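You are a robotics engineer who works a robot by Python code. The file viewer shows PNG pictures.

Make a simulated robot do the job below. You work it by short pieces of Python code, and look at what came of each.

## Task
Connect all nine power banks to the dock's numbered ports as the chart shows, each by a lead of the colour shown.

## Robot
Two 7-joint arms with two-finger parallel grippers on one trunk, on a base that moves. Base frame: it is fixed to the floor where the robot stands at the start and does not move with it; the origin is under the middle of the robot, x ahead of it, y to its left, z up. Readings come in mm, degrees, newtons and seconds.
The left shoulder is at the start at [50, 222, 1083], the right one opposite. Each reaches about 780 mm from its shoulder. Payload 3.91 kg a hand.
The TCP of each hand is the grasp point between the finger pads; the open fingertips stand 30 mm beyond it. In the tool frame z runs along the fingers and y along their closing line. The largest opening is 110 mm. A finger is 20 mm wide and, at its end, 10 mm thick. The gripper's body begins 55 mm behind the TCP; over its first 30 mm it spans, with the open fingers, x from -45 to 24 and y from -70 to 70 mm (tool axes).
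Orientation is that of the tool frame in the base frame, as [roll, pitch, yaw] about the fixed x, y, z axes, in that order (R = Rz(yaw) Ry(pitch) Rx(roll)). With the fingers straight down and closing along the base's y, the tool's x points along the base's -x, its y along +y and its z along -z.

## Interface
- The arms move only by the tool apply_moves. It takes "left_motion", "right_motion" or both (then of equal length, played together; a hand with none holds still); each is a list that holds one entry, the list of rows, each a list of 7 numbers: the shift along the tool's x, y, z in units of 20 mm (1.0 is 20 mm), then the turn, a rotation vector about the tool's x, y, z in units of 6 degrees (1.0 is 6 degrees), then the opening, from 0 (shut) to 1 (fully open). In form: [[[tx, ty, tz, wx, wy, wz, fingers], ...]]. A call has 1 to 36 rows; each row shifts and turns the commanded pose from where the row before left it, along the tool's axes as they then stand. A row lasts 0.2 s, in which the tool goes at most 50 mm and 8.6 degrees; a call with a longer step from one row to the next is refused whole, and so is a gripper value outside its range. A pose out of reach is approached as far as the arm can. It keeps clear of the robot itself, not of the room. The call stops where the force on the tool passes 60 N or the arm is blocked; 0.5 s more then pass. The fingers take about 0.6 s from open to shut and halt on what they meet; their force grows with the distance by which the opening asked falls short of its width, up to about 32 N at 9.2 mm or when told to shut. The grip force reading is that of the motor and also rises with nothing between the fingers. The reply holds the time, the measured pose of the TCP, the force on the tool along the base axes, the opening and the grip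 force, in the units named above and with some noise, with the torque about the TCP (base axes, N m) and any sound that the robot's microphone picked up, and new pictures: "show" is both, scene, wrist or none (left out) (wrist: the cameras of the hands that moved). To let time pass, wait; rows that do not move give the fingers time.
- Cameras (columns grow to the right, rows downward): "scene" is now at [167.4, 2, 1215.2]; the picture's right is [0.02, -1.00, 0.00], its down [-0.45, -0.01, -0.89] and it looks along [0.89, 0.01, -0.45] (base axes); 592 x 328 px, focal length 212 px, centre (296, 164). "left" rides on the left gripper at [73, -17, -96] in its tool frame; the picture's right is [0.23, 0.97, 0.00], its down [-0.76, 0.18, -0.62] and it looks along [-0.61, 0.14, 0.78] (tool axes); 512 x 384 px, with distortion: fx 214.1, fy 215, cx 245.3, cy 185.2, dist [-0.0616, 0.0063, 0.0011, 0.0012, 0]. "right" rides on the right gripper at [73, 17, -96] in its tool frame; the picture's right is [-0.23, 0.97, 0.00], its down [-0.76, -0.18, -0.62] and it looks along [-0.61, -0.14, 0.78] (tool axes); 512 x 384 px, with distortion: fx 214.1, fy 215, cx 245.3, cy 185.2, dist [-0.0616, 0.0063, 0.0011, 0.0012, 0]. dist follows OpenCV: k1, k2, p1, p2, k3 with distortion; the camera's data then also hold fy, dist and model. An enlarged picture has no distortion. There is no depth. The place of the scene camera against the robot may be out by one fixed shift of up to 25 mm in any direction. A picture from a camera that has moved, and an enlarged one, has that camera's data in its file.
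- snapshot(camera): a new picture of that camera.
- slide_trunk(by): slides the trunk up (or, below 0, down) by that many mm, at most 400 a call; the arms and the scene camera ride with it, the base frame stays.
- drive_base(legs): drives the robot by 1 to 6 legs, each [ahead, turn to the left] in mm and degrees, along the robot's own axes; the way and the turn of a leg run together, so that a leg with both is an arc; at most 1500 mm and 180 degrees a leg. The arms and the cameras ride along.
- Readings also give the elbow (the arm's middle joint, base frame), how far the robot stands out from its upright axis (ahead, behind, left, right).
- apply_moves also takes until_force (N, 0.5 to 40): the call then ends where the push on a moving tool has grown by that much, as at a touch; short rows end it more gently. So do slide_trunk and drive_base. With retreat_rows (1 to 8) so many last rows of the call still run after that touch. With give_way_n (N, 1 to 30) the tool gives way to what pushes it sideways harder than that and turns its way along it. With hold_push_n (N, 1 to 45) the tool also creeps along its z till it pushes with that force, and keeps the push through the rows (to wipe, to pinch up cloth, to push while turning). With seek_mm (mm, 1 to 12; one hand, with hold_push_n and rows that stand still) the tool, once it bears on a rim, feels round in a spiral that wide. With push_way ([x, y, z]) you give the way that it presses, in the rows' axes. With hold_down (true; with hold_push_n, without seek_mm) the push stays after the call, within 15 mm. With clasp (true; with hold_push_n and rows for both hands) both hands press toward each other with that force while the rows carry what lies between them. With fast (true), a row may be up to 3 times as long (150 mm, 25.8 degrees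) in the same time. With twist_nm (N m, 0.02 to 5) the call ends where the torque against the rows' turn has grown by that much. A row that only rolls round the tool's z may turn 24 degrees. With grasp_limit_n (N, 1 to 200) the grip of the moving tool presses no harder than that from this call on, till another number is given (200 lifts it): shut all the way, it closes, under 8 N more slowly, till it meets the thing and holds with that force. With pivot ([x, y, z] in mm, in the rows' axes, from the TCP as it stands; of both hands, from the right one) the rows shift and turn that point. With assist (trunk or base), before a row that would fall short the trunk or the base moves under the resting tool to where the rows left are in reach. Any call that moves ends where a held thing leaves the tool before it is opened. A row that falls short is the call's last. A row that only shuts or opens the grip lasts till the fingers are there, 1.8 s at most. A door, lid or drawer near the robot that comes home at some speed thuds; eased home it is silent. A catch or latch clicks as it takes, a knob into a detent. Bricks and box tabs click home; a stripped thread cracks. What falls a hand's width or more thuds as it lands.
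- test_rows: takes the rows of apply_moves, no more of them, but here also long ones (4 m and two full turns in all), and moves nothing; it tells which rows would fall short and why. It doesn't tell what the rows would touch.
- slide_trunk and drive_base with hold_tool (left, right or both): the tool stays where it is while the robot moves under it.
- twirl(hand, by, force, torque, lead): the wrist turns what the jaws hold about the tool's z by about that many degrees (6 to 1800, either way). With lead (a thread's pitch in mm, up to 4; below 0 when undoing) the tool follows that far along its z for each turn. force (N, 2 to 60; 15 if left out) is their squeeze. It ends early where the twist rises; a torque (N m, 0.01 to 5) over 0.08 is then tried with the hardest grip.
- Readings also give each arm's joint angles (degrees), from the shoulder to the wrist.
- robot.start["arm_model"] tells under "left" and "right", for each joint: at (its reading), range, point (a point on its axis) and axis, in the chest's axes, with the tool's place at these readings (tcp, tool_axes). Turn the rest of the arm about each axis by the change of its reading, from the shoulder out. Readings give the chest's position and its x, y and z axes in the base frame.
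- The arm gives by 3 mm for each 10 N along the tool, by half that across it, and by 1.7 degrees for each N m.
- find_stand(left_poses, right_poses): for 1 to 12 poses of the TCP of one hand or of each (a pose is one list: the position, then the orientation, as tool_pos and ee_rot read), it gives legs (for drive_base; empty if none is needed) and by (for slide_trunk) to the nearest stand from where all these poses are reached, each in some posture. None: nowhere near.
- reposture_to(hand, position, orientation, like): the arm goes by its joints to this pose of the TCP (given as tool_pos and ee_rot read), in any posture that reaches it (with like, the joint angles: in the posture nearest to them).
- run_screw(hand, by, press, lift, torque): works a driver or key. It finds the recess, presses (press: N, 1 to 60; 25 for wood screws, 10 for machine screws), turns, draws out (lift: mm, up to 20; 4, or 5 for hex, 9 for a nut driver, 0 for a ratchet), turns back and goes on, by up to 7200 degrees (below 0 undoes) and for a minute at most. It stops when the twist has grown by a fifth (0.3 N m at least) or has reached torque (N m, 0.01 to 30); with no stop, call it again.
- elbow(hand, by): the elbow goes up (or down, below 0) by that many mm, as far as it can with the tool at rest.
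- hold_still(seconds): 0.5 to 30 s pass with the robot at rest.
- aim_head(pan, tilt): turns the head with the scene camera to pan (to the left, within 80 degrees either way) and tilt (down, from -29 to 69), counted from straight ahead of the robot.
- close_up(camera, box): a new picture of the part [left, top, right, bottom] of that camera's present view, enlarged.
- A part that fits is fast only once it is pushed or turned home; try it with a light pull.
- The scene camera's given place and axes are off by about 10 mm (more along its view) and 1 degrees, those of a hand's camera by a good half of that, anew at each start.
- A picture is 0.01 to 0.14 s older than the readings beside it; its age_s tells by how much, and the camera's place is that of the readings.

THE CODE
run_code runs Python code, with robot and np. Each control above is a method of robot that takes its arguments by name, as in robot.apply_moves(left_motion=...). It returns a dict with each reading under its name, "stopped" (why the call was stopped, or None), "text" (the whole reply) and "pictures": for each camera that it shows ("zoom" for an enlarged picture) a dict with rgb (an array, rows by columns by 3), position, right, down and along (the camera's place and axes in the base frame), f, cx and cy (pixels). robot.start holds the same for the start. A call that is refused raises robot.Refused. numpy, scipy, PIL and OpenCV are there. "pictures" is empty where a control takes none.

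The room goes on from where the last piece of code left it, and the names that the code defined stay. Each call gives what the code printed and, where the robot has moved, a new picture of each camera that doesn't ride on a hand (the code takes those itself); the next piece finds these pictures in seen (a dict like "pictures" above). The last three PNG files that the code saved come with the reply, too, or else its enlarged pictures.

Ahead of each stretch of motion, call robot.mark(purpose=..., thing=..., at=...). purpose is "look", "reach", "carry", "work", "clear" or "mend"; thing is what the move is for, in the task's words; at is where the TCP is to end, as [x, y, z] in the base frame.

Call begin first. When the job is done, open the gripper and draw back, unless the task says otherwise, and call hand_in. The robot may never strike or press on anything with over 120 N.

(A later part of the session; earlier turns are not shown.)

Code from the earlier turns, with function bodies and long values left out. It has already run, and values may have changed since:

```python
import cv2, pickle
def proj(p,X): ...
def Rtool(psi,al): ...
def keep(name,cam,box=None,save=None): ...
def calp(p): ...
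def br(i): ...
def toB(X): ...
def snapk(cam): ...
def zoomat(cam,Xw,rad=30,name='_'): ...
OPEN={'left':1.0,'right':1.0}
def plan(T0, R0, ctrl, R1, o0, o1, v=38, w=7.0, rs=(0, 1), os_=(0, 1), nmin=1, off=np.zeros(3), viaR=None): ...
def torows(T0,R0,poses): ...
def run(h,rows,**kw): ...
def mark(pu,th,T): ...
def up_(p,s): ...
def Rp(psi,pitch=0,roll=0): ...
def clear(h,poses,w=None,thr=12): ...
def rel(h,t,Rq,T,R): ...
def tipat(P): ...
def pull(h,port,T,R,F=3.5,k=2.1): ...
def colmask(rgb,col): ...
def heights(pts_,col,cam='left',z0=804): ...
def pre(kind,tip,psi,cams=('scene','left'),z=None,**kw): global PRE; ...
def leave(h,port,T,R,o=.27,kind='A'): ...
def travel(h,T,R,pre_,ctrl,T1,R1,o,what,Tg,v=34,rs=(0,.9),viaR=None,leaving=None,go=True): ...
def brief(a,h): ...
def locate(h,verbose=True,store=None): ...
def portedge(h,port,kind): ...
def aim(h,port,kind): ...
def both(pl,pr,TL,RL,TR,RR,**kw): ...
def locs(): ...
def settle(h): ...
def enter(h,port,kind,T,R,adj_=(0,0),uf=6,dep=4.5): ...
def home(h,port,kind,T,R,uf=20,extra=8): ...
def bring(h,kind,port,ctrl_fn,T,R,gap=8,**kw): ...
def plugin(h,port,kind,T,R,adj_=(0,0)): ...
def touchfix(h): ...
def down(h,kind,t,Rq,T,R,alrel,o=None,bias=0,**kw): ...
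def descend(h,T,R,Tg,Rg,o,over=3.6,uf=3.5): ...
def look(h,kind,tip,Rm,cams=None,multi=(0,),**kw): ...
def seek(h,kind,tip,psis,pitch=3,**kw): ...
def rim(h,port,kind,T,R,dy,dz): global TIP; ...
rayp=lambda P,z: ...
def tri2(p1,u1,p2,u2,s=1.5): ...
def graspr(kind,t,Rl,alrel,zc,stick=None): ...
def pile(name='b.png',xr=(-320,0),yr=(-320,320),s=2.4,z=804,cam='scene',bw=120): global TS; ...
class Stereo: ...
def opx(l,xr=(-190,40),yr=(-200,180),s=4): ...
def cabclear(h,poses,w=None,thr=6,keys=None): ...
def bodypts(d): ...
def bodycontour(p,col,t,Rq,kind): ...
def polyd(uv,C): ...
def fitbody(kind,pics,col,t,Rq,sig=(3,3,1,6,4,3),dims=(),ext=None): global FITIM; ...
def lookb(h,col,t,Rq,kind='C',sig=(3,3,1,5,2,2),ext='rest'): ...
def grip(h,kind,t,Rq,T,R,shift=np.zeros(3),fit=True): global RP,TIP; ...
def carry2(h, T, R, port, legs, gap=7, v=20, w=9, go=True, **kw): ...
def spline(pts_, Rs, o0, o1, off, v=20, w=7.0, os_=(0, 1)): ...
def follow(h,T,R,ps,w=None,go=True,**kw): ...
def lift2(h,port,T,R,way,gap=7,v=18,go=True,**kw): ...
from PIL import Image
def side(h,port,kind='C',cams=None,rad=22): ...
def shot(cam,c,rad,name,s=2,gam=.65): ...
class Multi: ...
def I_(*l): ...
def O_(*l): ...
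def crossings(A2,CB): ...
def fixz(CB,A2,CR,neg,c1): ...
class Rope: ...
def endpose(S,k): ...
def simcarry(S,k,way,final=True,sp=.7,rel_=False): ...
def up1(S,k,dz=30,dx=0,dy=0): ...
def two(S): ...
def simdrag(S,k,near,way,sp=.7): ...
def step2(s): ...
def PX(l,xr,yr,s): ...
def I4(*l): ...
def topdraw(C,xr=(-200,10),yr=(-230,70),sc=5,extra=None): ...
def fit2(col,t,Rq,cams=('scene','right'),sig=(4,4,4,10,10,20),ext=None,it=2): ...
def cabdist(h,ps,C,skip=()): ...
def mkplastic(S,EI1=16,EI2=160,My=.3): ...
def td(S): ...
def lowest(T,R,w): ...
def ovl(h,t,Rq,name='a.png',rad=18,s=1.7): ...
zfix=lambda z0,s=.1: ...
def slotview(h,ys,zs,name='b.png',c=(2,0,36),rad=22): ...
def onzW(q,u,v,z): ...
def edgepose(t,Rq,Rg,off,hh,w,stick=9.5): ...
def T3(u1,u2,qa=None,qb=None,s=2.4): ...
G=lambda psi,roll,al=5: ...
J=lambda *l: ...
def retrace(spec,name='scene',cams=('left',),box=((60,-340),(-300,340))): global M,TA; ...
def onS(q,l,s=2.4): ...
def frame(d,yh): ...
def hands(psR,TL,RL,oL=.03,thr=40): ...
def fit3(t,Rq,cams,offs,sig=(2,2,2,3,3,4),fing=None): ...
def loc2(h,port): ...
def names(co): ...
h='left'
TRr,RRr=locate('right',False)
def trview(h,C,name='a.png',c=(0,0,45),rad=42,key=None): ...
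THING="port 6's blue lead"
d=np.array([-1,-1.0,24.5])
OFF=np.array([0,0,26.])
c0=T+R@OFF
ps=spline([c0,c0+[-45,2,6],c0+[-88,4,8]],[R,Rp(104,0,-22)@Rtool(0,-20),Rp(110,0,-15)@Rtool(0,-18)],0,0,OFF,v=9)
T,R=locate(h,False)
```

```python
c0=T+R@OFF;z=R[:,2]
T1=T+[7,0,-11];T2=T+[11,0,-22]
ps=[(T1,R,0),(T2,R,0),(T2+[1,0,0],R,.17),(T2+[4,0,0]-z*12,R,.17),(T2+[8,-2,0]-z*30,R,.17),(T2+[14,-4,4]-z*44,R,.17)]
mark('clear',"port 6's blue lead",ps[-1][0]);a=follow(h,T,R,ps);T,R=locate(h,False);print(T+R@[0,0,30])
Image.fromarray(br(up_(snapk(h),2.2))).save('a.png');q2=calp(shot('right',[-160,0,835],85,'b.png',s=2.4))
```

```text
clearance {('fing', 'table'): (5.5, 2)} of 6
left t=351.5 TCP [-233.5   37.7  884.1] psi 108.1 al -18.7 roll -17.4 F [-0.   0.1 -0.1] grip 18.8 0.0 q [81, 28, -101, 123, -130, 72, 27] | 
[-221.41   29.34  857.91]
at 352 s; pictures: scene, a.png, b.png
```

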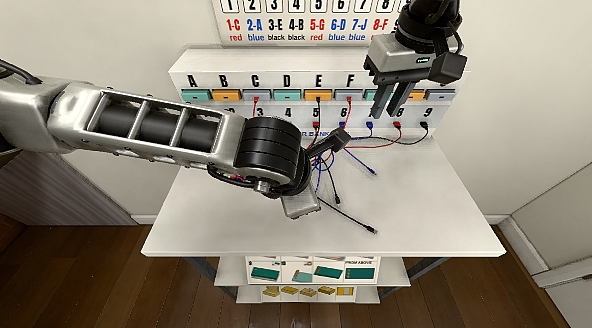

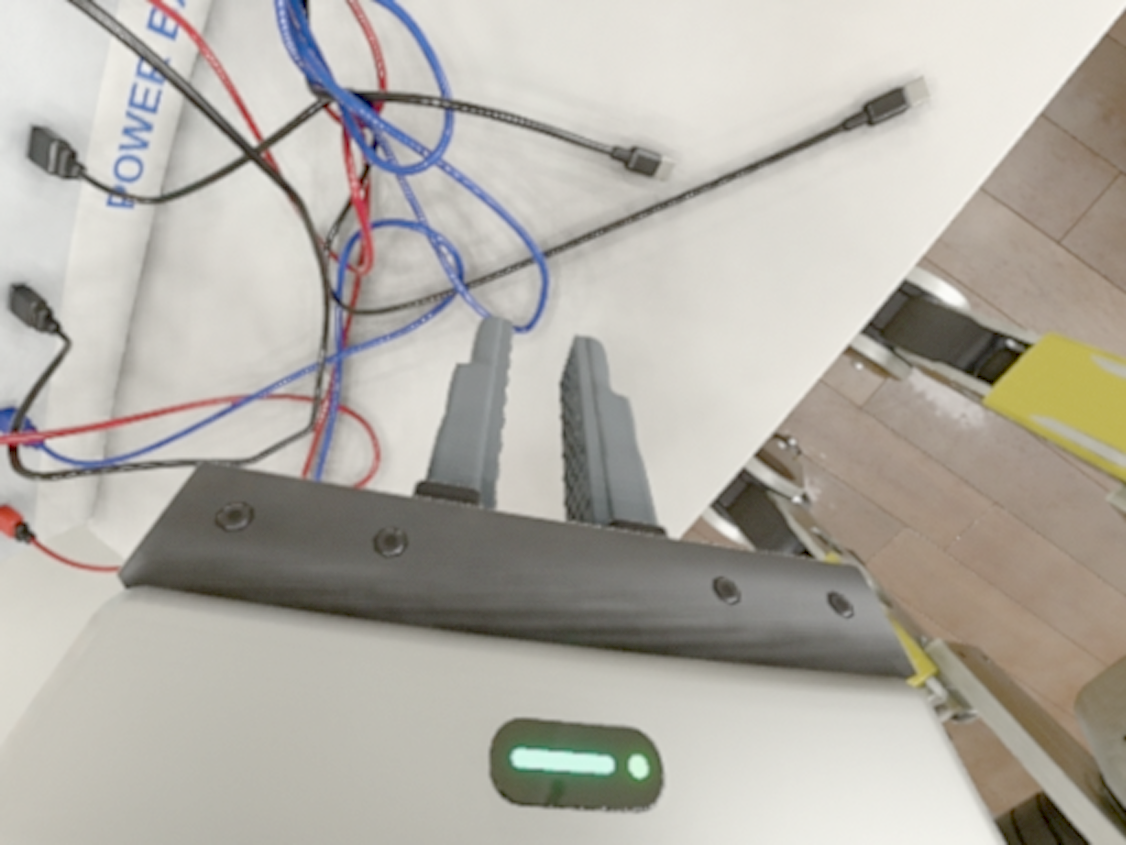

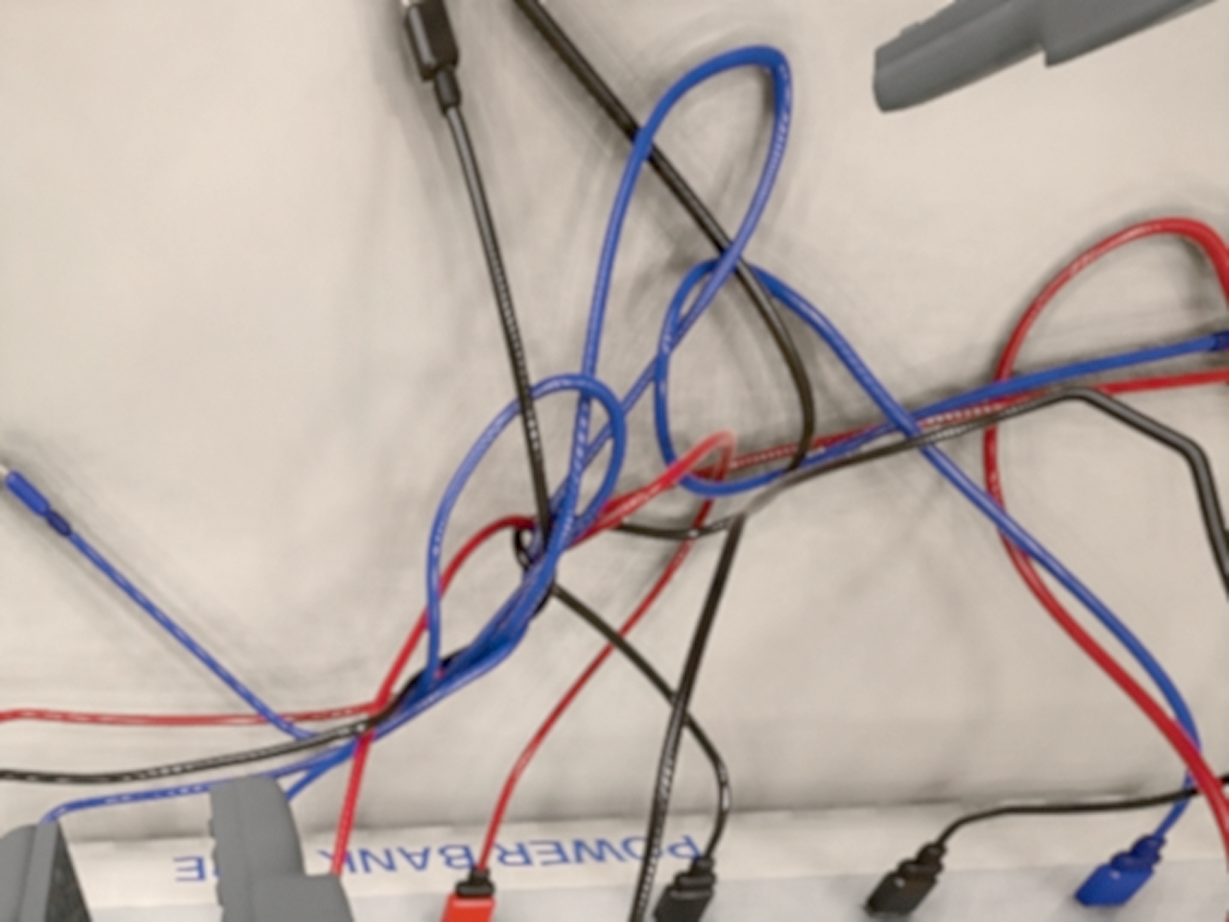

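```python
def tl(c): return [keep('_',c,[u,v,u+170,v+128]) for u in(0,114,228,342) for v in(0,100,170)]
M=Multi([zoomat('right',[-160,0,835],85)],[tl('left')],xr=(-320,100),yr=(-300,300))
TR={'B2':([545,580,565,520,580,440,592,350,608,250,630,170,665,102,720,65,770,55,783,100,770,180,735,255,680,330,630,400,590,460],'b'),
'B3':([435,660,433,570,450,490,490,430,540,390,580,382,612,405,620,450,600,500,560,545],'b'),
'K2':([545,540,535,430,510,310,480,190,452,100,430,40,415,5],'k'),
'K3':([620,528,690,533,760,505,800,455,805,390,780,320,720,245,640,150,525,5],'k'),
'B1':([1000,510,900,415,820,320,760,273,710,268,675,310,660,390,675,465,720,490,800,470,900,425],'b'),
'K1':([640,915,660,780,690,670,725,560,750,505,820,470,930,440,1070,397],'k')}
C5={k:M.trace(onS(q2,P_),c)[0] for k,(P_,c) in TR.items()}
for k in C5: print(k,[tuple(int(round(x)) for x in p) for p in C5[k][::4]])
trview('left',C5,key='B2',c=(30,-15,55),rad=75)
```

```text
B2 [(-122, -7, 867), (-131, -6, 865), (-140, -5, 862), (-148, -4, 859), (-157, -4, 854), (-166, -3, 849), (-174, -2, 842), (-184, 0, 834), (-194, 4, 828), (-204, 11, 823), (-208, 24, 819), (-205, 35, 816), (-195, 38, 821), (-184, 36, 825), (-174, 31, 829), (-164, 24, 832), (-156, 17, 837), (-148, 10, 842)]
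B3 [(-103, -30, 867), (-112, -32, 867), (-121, -34, 865), (-130, -35, 864), (-139, -33, 861), (-148, -29, 859), (-156, -22, 858), (-160, -13, 856), (-159, -2, 856), (-152, 4, 856), (-143, 5, 859), (-134, 1, 861)]
K2 [(-130, -9, 863), (-139, -11, 863), (-149, -15, 863), (-157, -18, 862), (-165, -22, 858), (-173, -25, 854), (-181, -28, 849), (-190, -31, 842), (-198, -34, 834), (-207, -39, 827), (-216, -44, 821)]
K3 [(-113, 33, 816), (-111, 44, 816), (-112, 55, 818), (-117, 64, 821), (-128, 69, 824), (-139, 68, 826), (-150, 63, 826), (-159, 55, 826), (-166, 48, 824), (-172, 40, 821), (-178, 32, 817), (-184, 25, 814), (-191, 16, 811), (-198, 7, 810), (-205, -3, 809), (-212, -12, 809)]
B1 [(-121, 122, 836), (-125, 115, 833), (-129, 108, 830), (-135, 100, 828), (-140, 93, 826), (-146, 85, 823), (-152, 78, 820), (-158, 70, 817), (-163, 62, 815), (-169, 51, 816), (-174, 36, 822), (-170, 23, 830), (-160, 20, 834), (-150, 22, 836), (-140, 28, 834), (-131, 39, 829), (-124, 55, 820), (-122, 71, 813), (-125, 87, 807), (-130, 100, 804)]
K1 [(-66, 13, 926), (-72, 11, 926), (-79, 9, 926), (-86, 7, 926), (-93, 5, 926), (-100, 4, 926), (-107, 3, 926), (-112, 3, 923), (-117, 5, 919), (-121, 7, 914), (-126, 10, 909), (-131, 13, 904), (-139, 13, 902), (-150, 8, 908), (-159, 6, 918), (-165, 7, 927), (-169, 9, 935), (-173, 10, 941), (-176, 11, 947), (-179, 12, 953), (-183, 13, 959)]
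at 352 s; pictures: a.png
```

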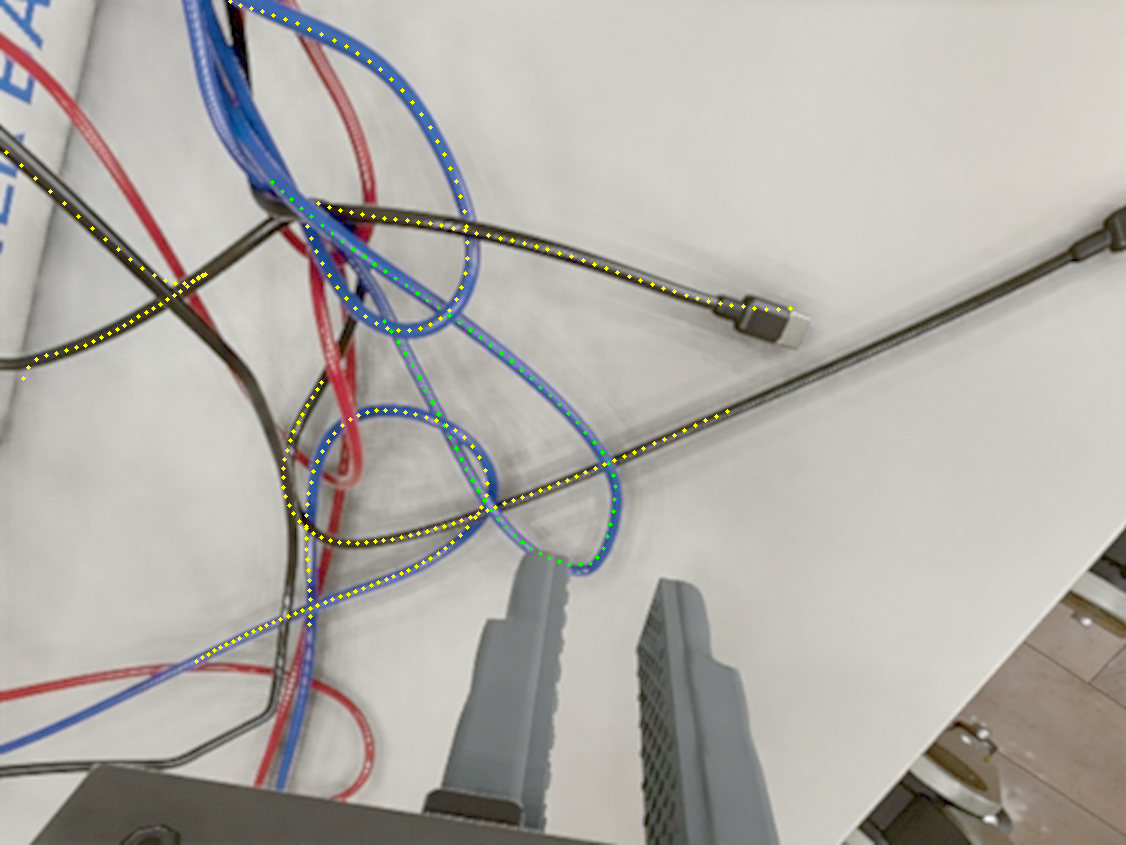

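```python
h='left';T,R=locate(h,False);C5.pop('K1')
c=np.array([-171.5,-2.3,844.2]);Rg=Rp(174,0,8)@Rtool(0,-34);Tg=c-Rg@[0,0,26.5];Tpre=Tg-Rg[:,2]*16;print(Rg[:,2])
ctrl=[T+[2,-12,14],Tpre-Rg[:,2]*14]
ps2=plan(T,R,ctrl+[Tpre],Rg,OPEN[h],.1,v=30,rs=(0,.9),os_=(0,.7));clear(h,ps2+[(Tg,Rg,.1)],thr=25);cabdist(h,ps2,C5);cabdist(h,[(Tg,Rg,.1)],C5);hands([(TRr,RRr,.18)],Tg,Rg,.11,thr=60)
print(robot.test_rows(left_motion=[torows(T,R,ps2+[(Tg,Rg,.1),(Tg+[-105,35,10],Rp(160,0,0)@Rtool(0,-15),0)])])['text'][:300])
```

```text
[ 0.54 -0.17 -0.82]
clearance {} of 15
cables {}
cables {('fing', 'B2'): (4.0, 0), ('fing', 'B3'): (5.6, 0), ('fing', 'K2'): (6.2, 0)}
hands {}
every row is in reach
at 352 s; pictures: scene
```

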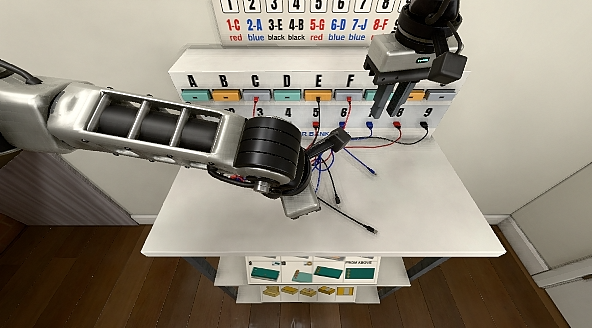

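```python
a=travel(h,T,R,[],ctrl,Tpre,Rg,.1,"port 6's blue lead",Tg,v=30,rs=(0,.9));settle(h);T,R=locate(h)
trview(h,C5,key='B2',c=(0,0,40),rad=34);Y=(C5['B2']-T)@R;print(Y[(np.abs(Y[:,0])<13)&(np.abs(Y[:,1])<9)].round(1));Y=(C5['B3']-T)@R;print(Y[(np.abs(Y[:,0])<18)&(np.abs(Y[:,1])<16)].round(1));shot('right',c,50,'b.png')
```

```text
clearance {} of 14
left t=354.9 TCP [-196.2    6.4  878.6] psi 173.9 al -34.1 roll 8.1 F [-1.5  0.3 -0.3] grip 10.7 0.1 q [63, 21, -88, 115, -150, 85, 90] | 
locate left [] corr [0. 0. 0. 0. 0. 0.] res 0.0 TCP [-197.09    6.11  878.03]
[[ 12.6   1.8  43. ]
 [ 10.    1.7  42.9]
 [  7.2   1.4  43. ]
 [  4.4   1.1  43.2]
 [  1.5   0.7  43.4]
 [ -1.4   0.2  43.5]
 [ -4.4  -0.3  43.7]
 [ -7.4  -0.8  43.8]
 [-10.4  -1.4  43.9]]
[]
at 355 s; pictures: scene, a.png, b.png
```

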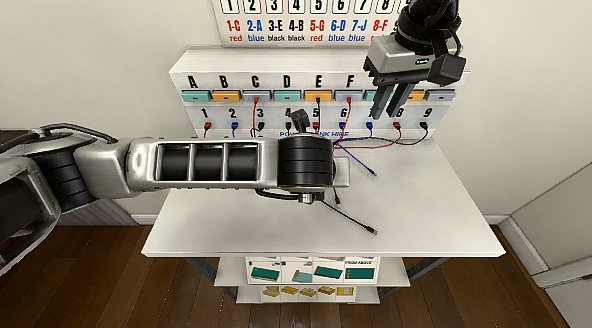

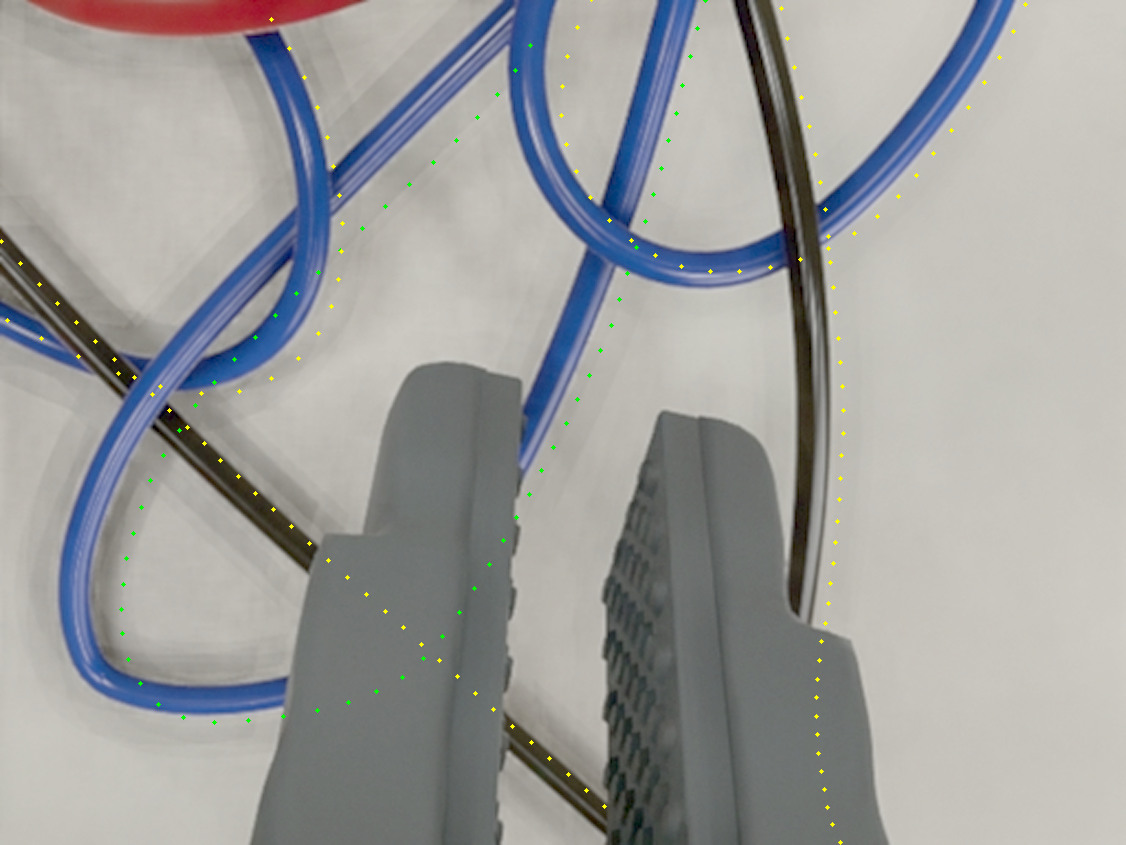

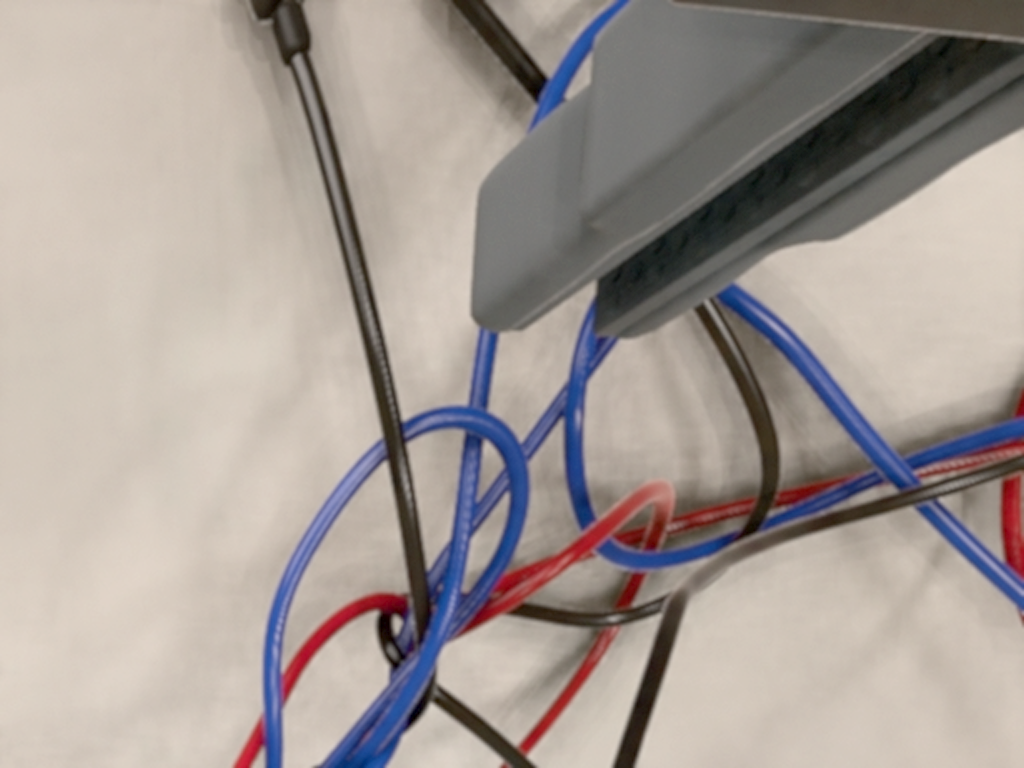

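```python
d=np.array([5,-1.8,17.5]);mark('reach',THING,T+R@d)
ps=[(T+R@[d[0]*min(1,f*2),d[1]*min(1,f*2.5),d[2]*f],R,.1) for f in(.2,.5,.8,1)]+[(T+R@d,R,0)]
a=run(h,torows(T,R,ps));settle(h);T,R=locate(h,False);print(T+R@OFF)
Image.fromarray(br(up_(snapk(h),2.2))).save('a.png');shot('right',[-130,-10,835],80,'b.png',s=2.4)
```

```text
left t=356.5 TCP [-180.6    4.   865.9] psi 173.8 al -34.1 roll 8.1 F [ 1.6 -0.4  0.1] grip 0.0 24.9 q [62, 20, -88, 111, -150, 81, 88] | 
[-168.21   -1.27  845.02]
at 357 s; pictures: scene, a.png, b.png
```

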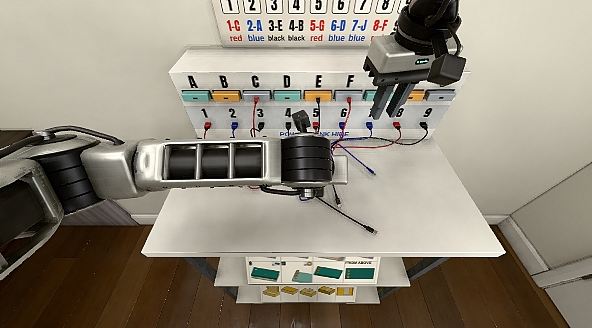

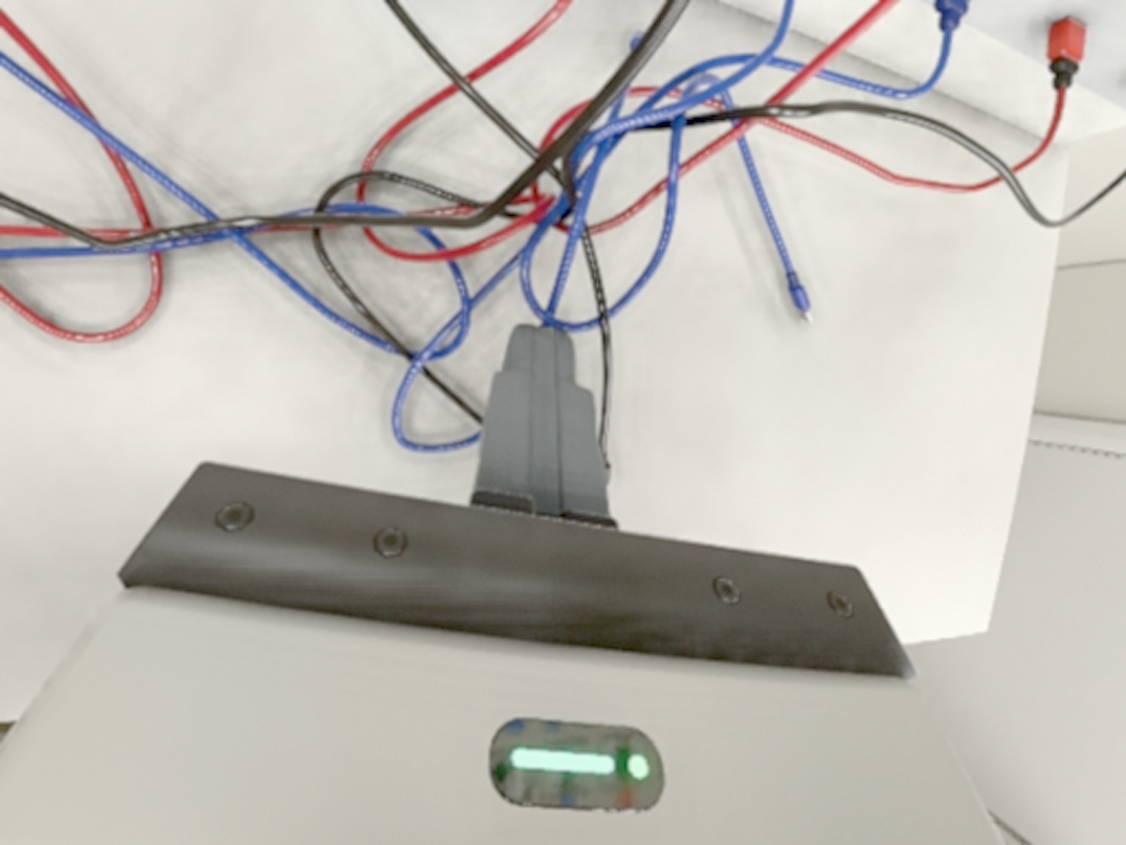

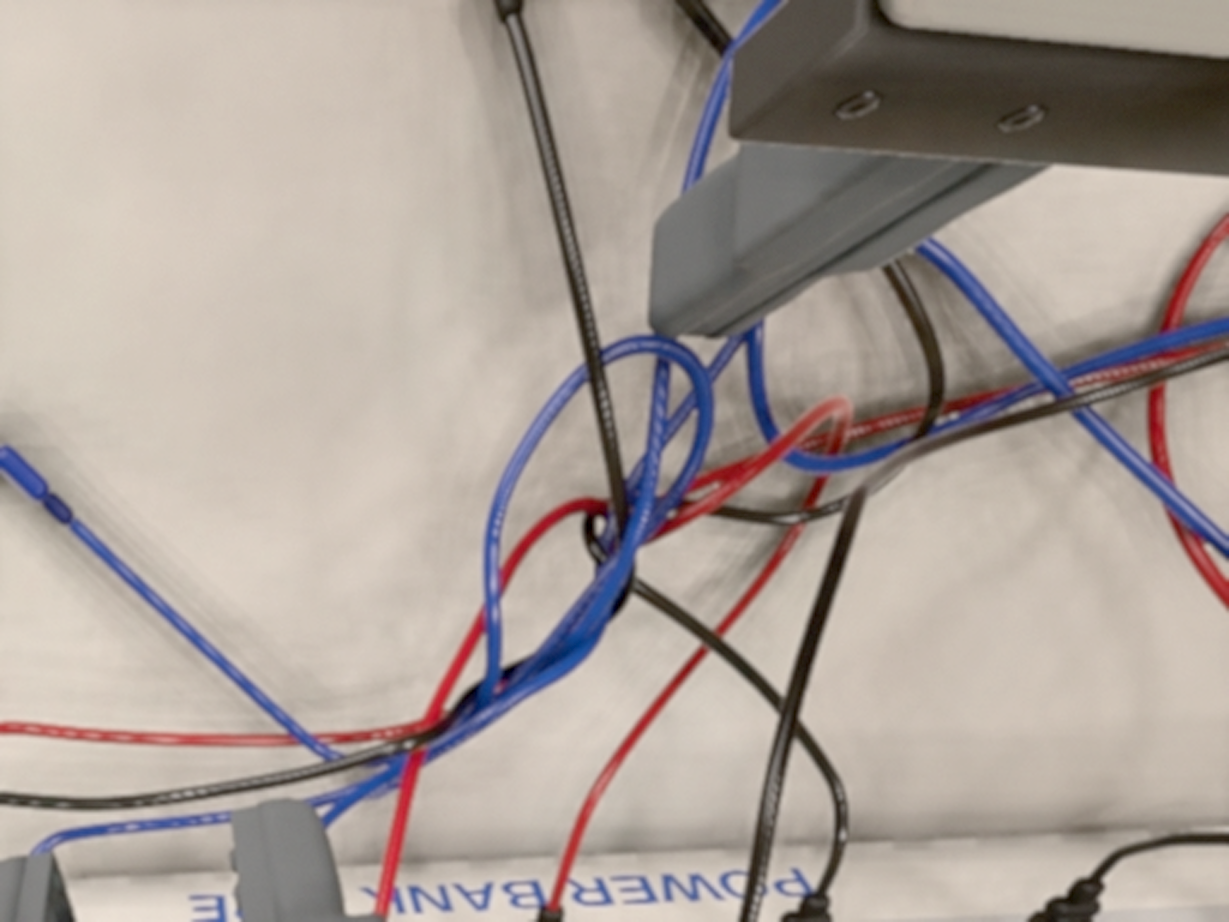

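```python
q2=calp(shot('right',[-130,-10,835],80,'b.png',s=2.4))
M=Multi([zoomat('right',[-130,-10,835],80)],[tl('left')],xr=(-320,100),yr=(-300,300))
Y=M.trace(onS(q2,[622,580,640,520,655,440,663,375,668,345]),'b')[0];print(((Y-T)@R).round(1)[::2])
Y3=M.trace(onS(q2,[492,600,505,500,545,415,600,360,650,345,690,360,707,410,695,470]),'b')[0];print(((Y3-T)@R).round(1)[::3])
qL=calp(shot('left',T+R@[20,0,32],26,'a.png',s=2))
im=np.array(Image.open('a.png'))
for Z,col in((Y,(0,255,0)),(Y3,(255,255,0))):
    for u,v in proj(qL,toB(Z))*2: cv2.circle(im,(int(u),int(v)),3,col,-1)
Image.fromarray(im).save('a.png')
```

```text
[[51.9  1.6 40.6]
 [47.3  1.6 38. ]
 [42.6  1.5 36.1]
 [37.7  1.3 34.7]
 [32.7  1.1 33.7]
 [27.5  1.  33. ]
 [22.2  0.9 32.5]
 [17.   1.2 31.5]
 [11.9  1.7 29.7]]
[[ 54.6  27.4  47.2]
 [ 48.2  28.8  44.4]
 [ 41.4  29.2  41.9]
 [ 34.4  28.3  39.7]
 [ 27.5  26.1  37.3]
 [ 21.   22.3  34.6]
 [ 15.4  16.7  32.1]
 [ 12.5   9.5  29.7]
 [ 12.9   1.5  28.6]
 [ 16.5  -5.4  29.7]
 [ 22.6  -9.5  32.3]
 [ 29.6 -10.7  35.2]]
at 357 s; pictures: b.png, a.png
```

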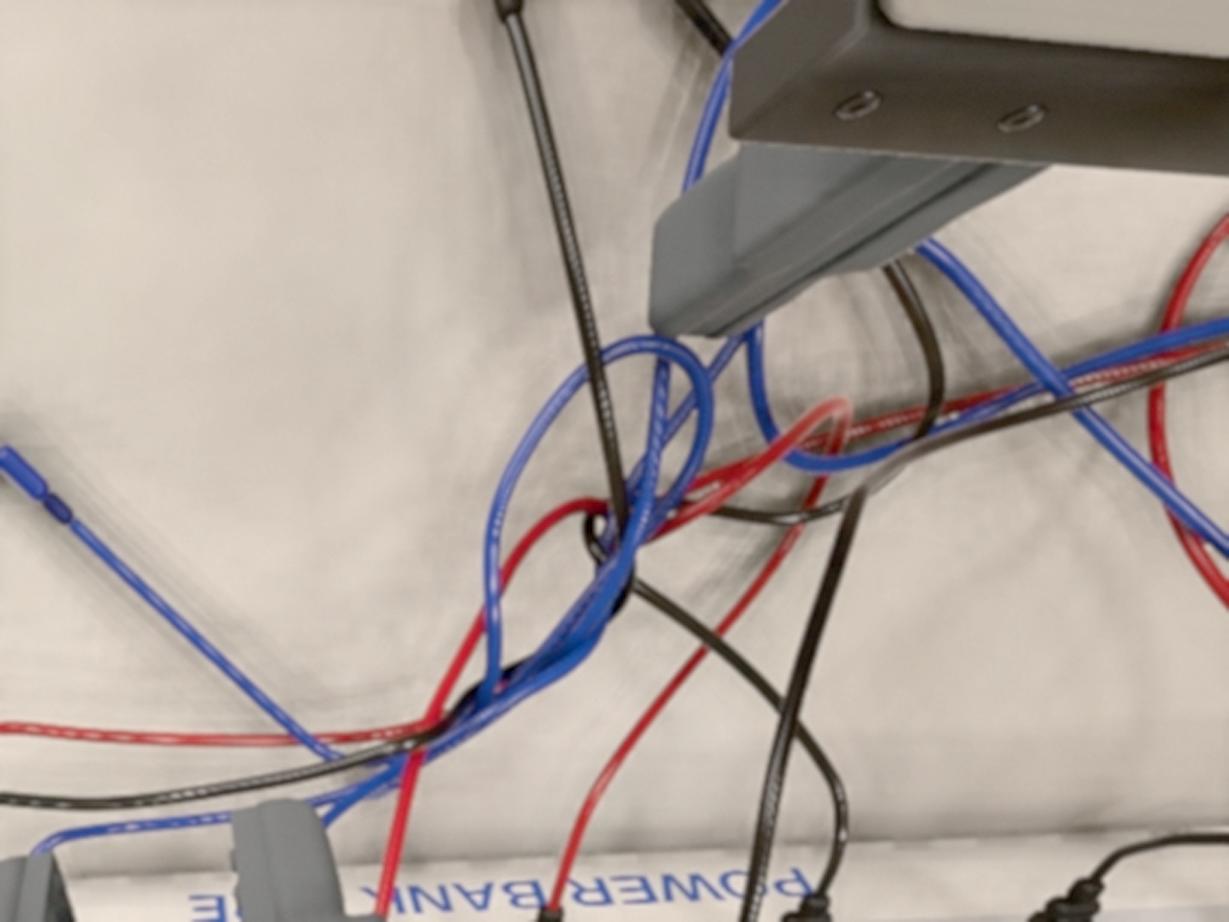

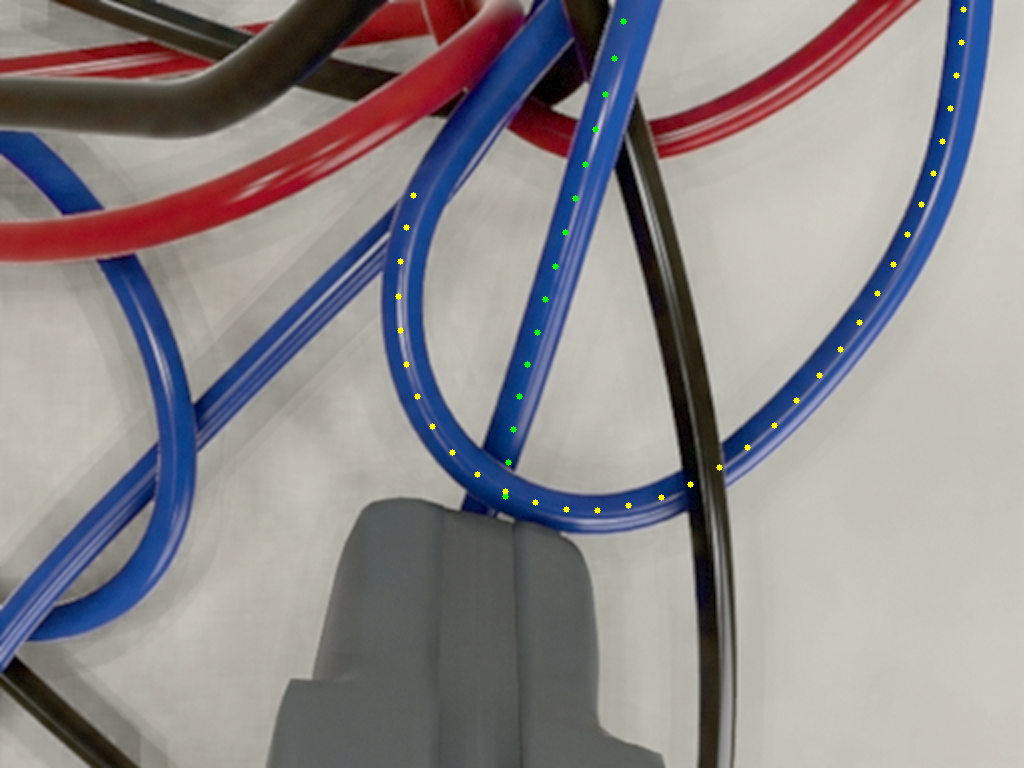

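```python
mark('mend',THING,T+R@[-3.5,0,6.5])
ps=[(T+R@[-2,0,-.5],R,.1),(T+R@[-3.5,0,2],R,.1),(T+R@[-3.5,0,6.5],R,.1),(T+R@[-3.5,0,6.5],R,0)]
a=run(h,torows(T,R,ps));settle(h);T,R=locate(h,False);print(T+R@OFF)
shot('left',T+R@[20,0,32],40,'a.png',s=2);
```

```text
left t=358.0 TCP [-181.5    4.4  859. ] psi 173.8 al -34.2 roll 8.1 F [-0.6 -0.2 -0.3] grip 2.2 32.2 q [63, 20, -90, 111, -151, 80, 89] | 
[-167.86   -0.67  838.96]
at 358 s; pictures: scene, a.png
```

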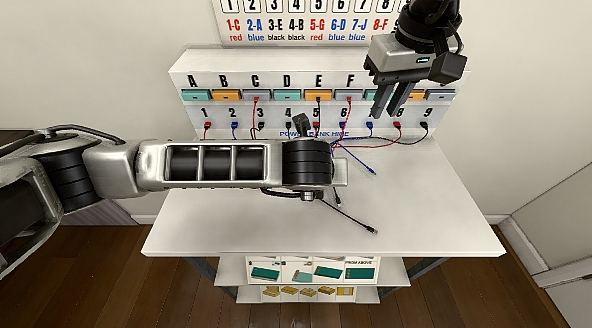

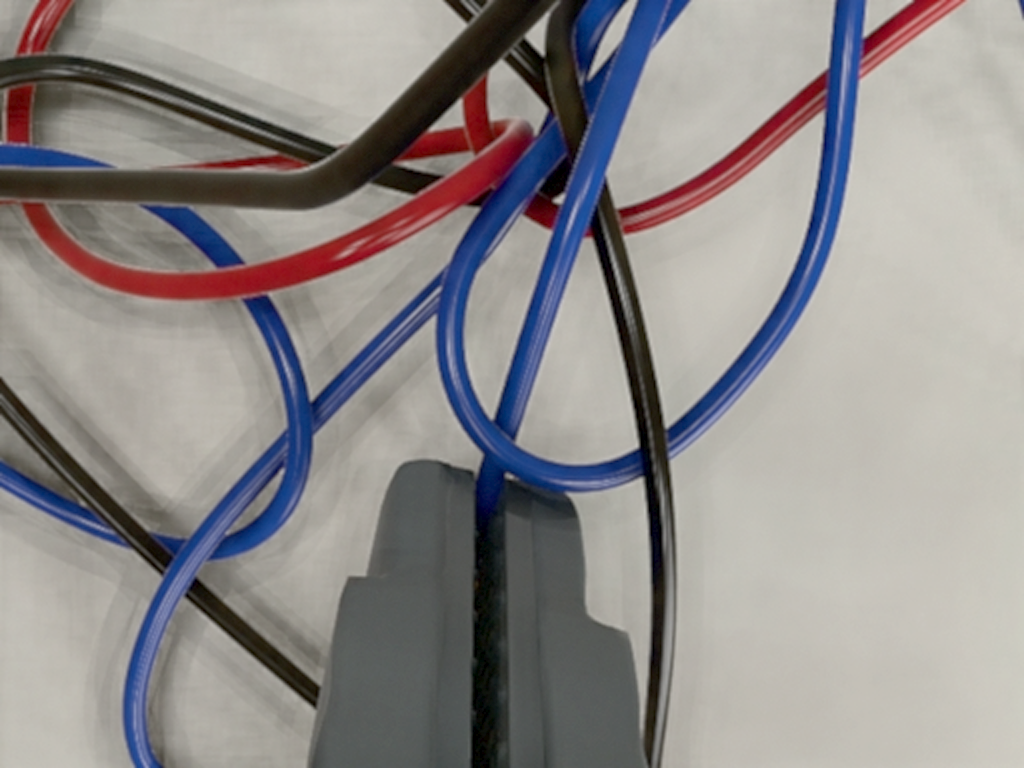

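```python
c0=T+R@OFF
ps=spline([c0,c0+[-50,6,10],c0+[-115,22,18]],[R,Rp(170,0,4)@Rtool(0,-20),Rp(165,0,0)@Rtool(0,-6)],0,0,OFF,v=9)
mark('work',"port 6's blue lead, drawn through the bundle",ps[-1][0])
a=follow(h,T,R,ps,3,until_force=4.5);T,R=locate(h,False);print(T+R@OFF)
Image.fromarray(br(up_(snapk(h),2.2))).save('a.png');q2=calp(shot('right',[-140,-10,845],75,'b.png',s=2.4));locs();shot('scene',[-130,0,835],100,'c.png',s=2.4)
```

```text
clearance {} of 13
left t=362.6 TCP [-268.7   19.2  882. ] psi 166.4 al -9.0 roll 0.9 F [ 1.8  0.1 -0.9] grip 2.3 32.2 q [66, 18, -84, 116, -120, 96, 80] | stopped in row 12 (left hand): the force on the tool changed by as muc
[-265.53   16.31  857.78]
scene corr [-0.    0.12  0.05 -0.   -0.    0.  ] 5
at 363 s; pictures: scene, a.png, b.png, c.png
```

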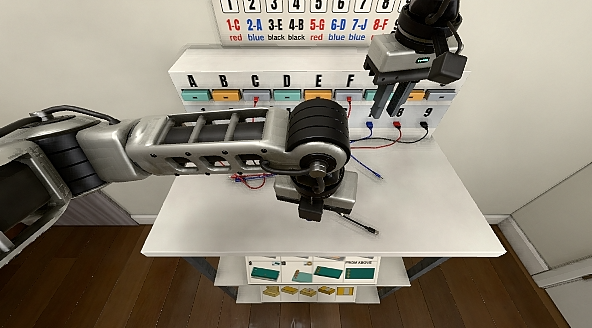

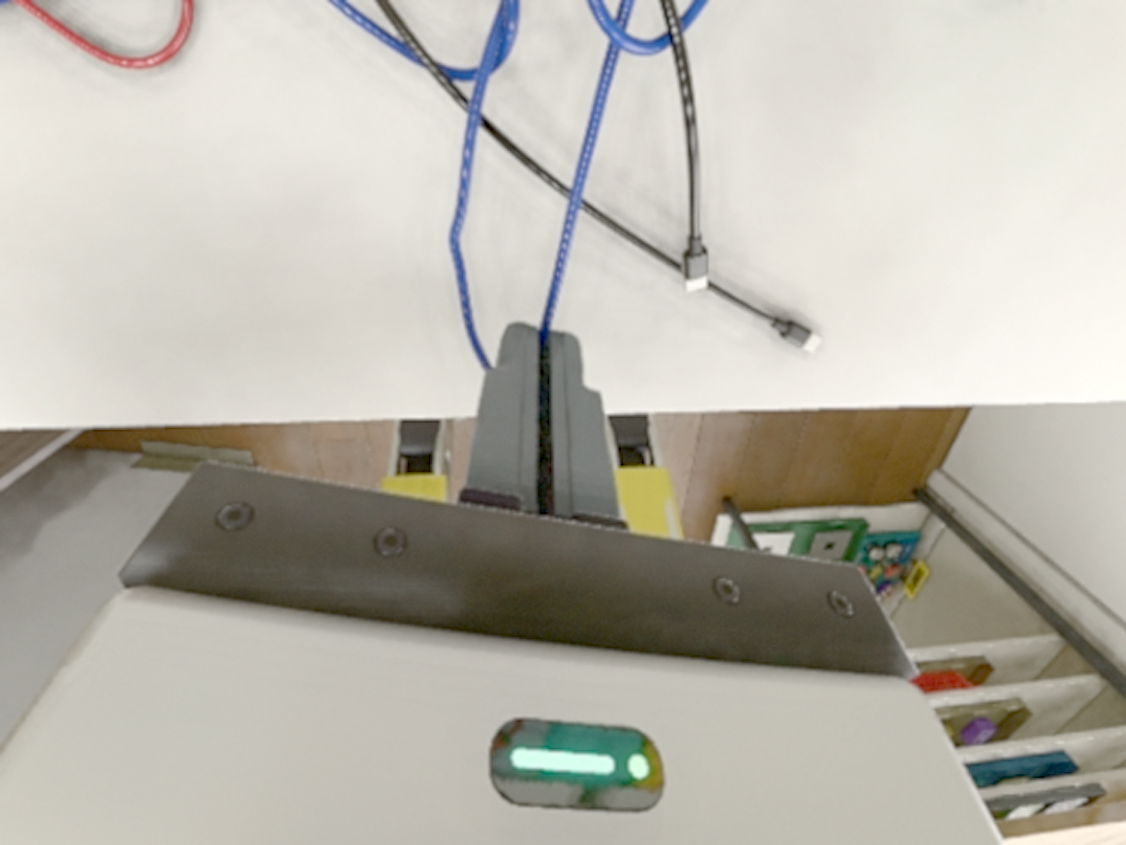

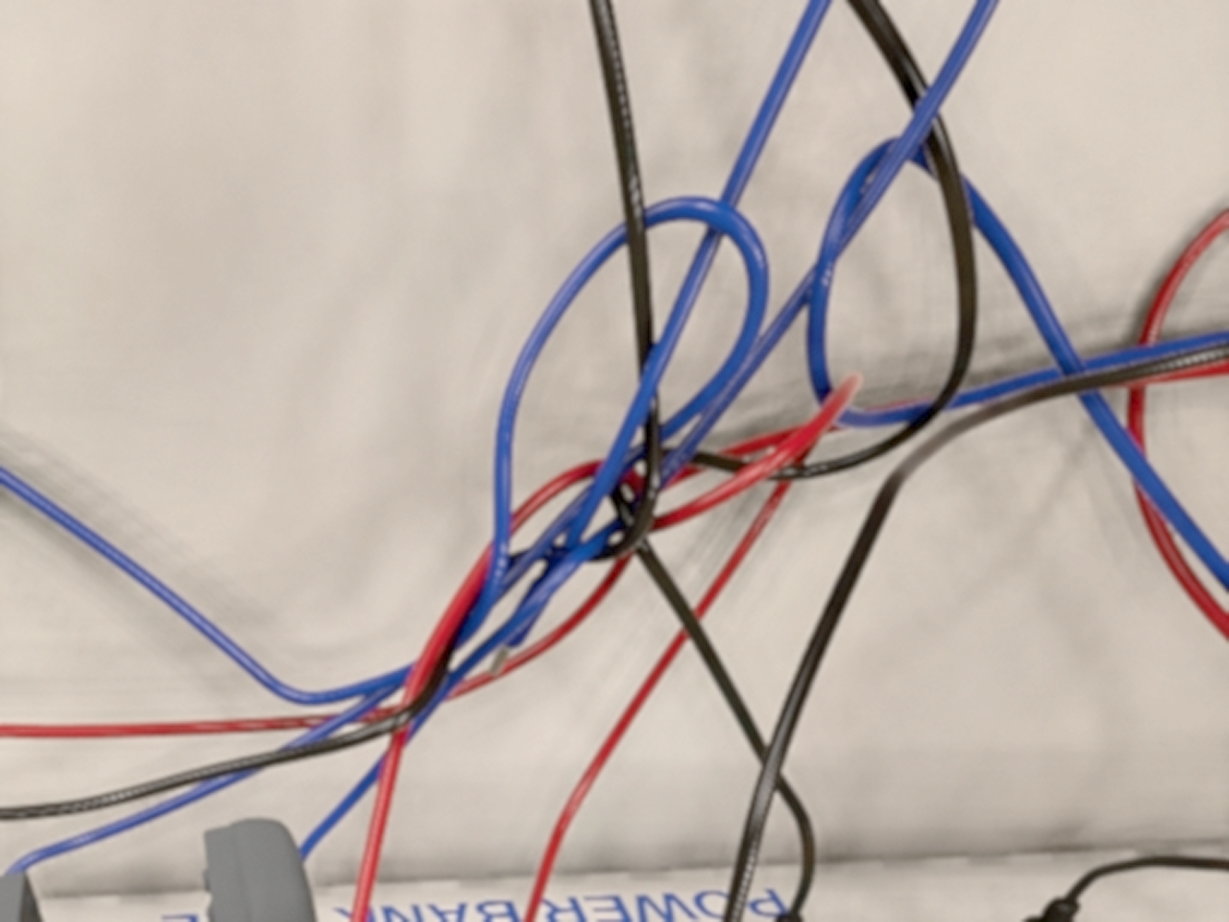

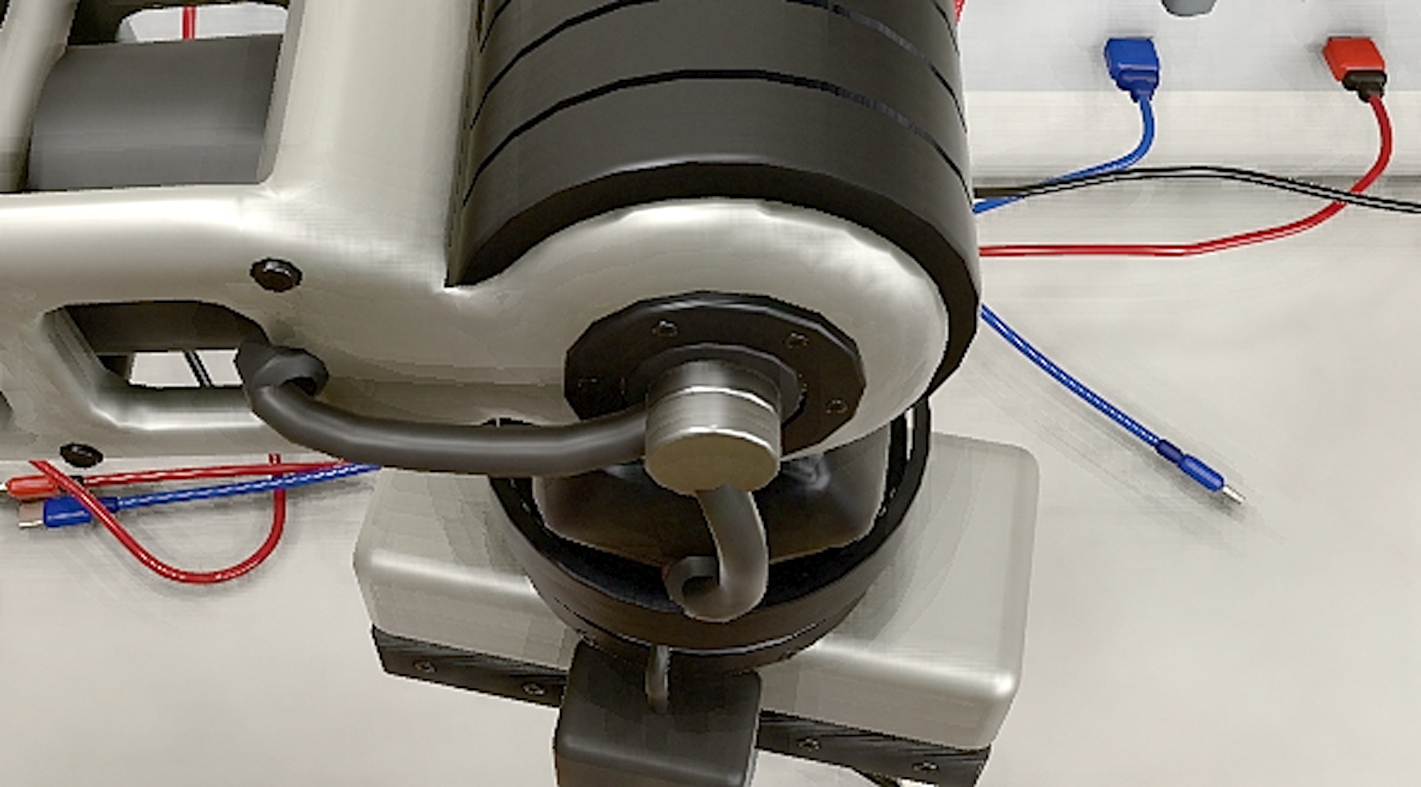

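```python
z=R[:,2];T2=T+[16,0,-38]
ps=[(T+[7,0,-14],R,0),(T+[13,0,-30],R,0),(T2,R,0),(T2+[1,0,0],R,.11),(T2+[8,-1,10],R,.11),(T2+[18,-3,26],R,.11),(T2+[30,-6,42],R,.11)]
mark('clear',"port 6's blue lead",ps[-1][0]);a=follow(h,T,R,ps);T,R=locate(h,False);print(T+R@[0,0,30])
Image.fromarray(br(up_(snapk(h),2.2))).save('a.png');q2=calp(shot('right',[-165,0,835],85,'b.png',s=2.4))
```

```text
clearance {} of 7
left t=364.7 TCP [-221.5   12.6  885.1] psi 166.2 al -8.7 roll 0.7 F [ 0.1 -0.1  0.3] grip 12.0 0.0 q [69, 16, -82, 106, -118, 94, 72] | 
[-218.23    9.86  857.01]
at 365 s; pictures: scene, a.png, b.png
```

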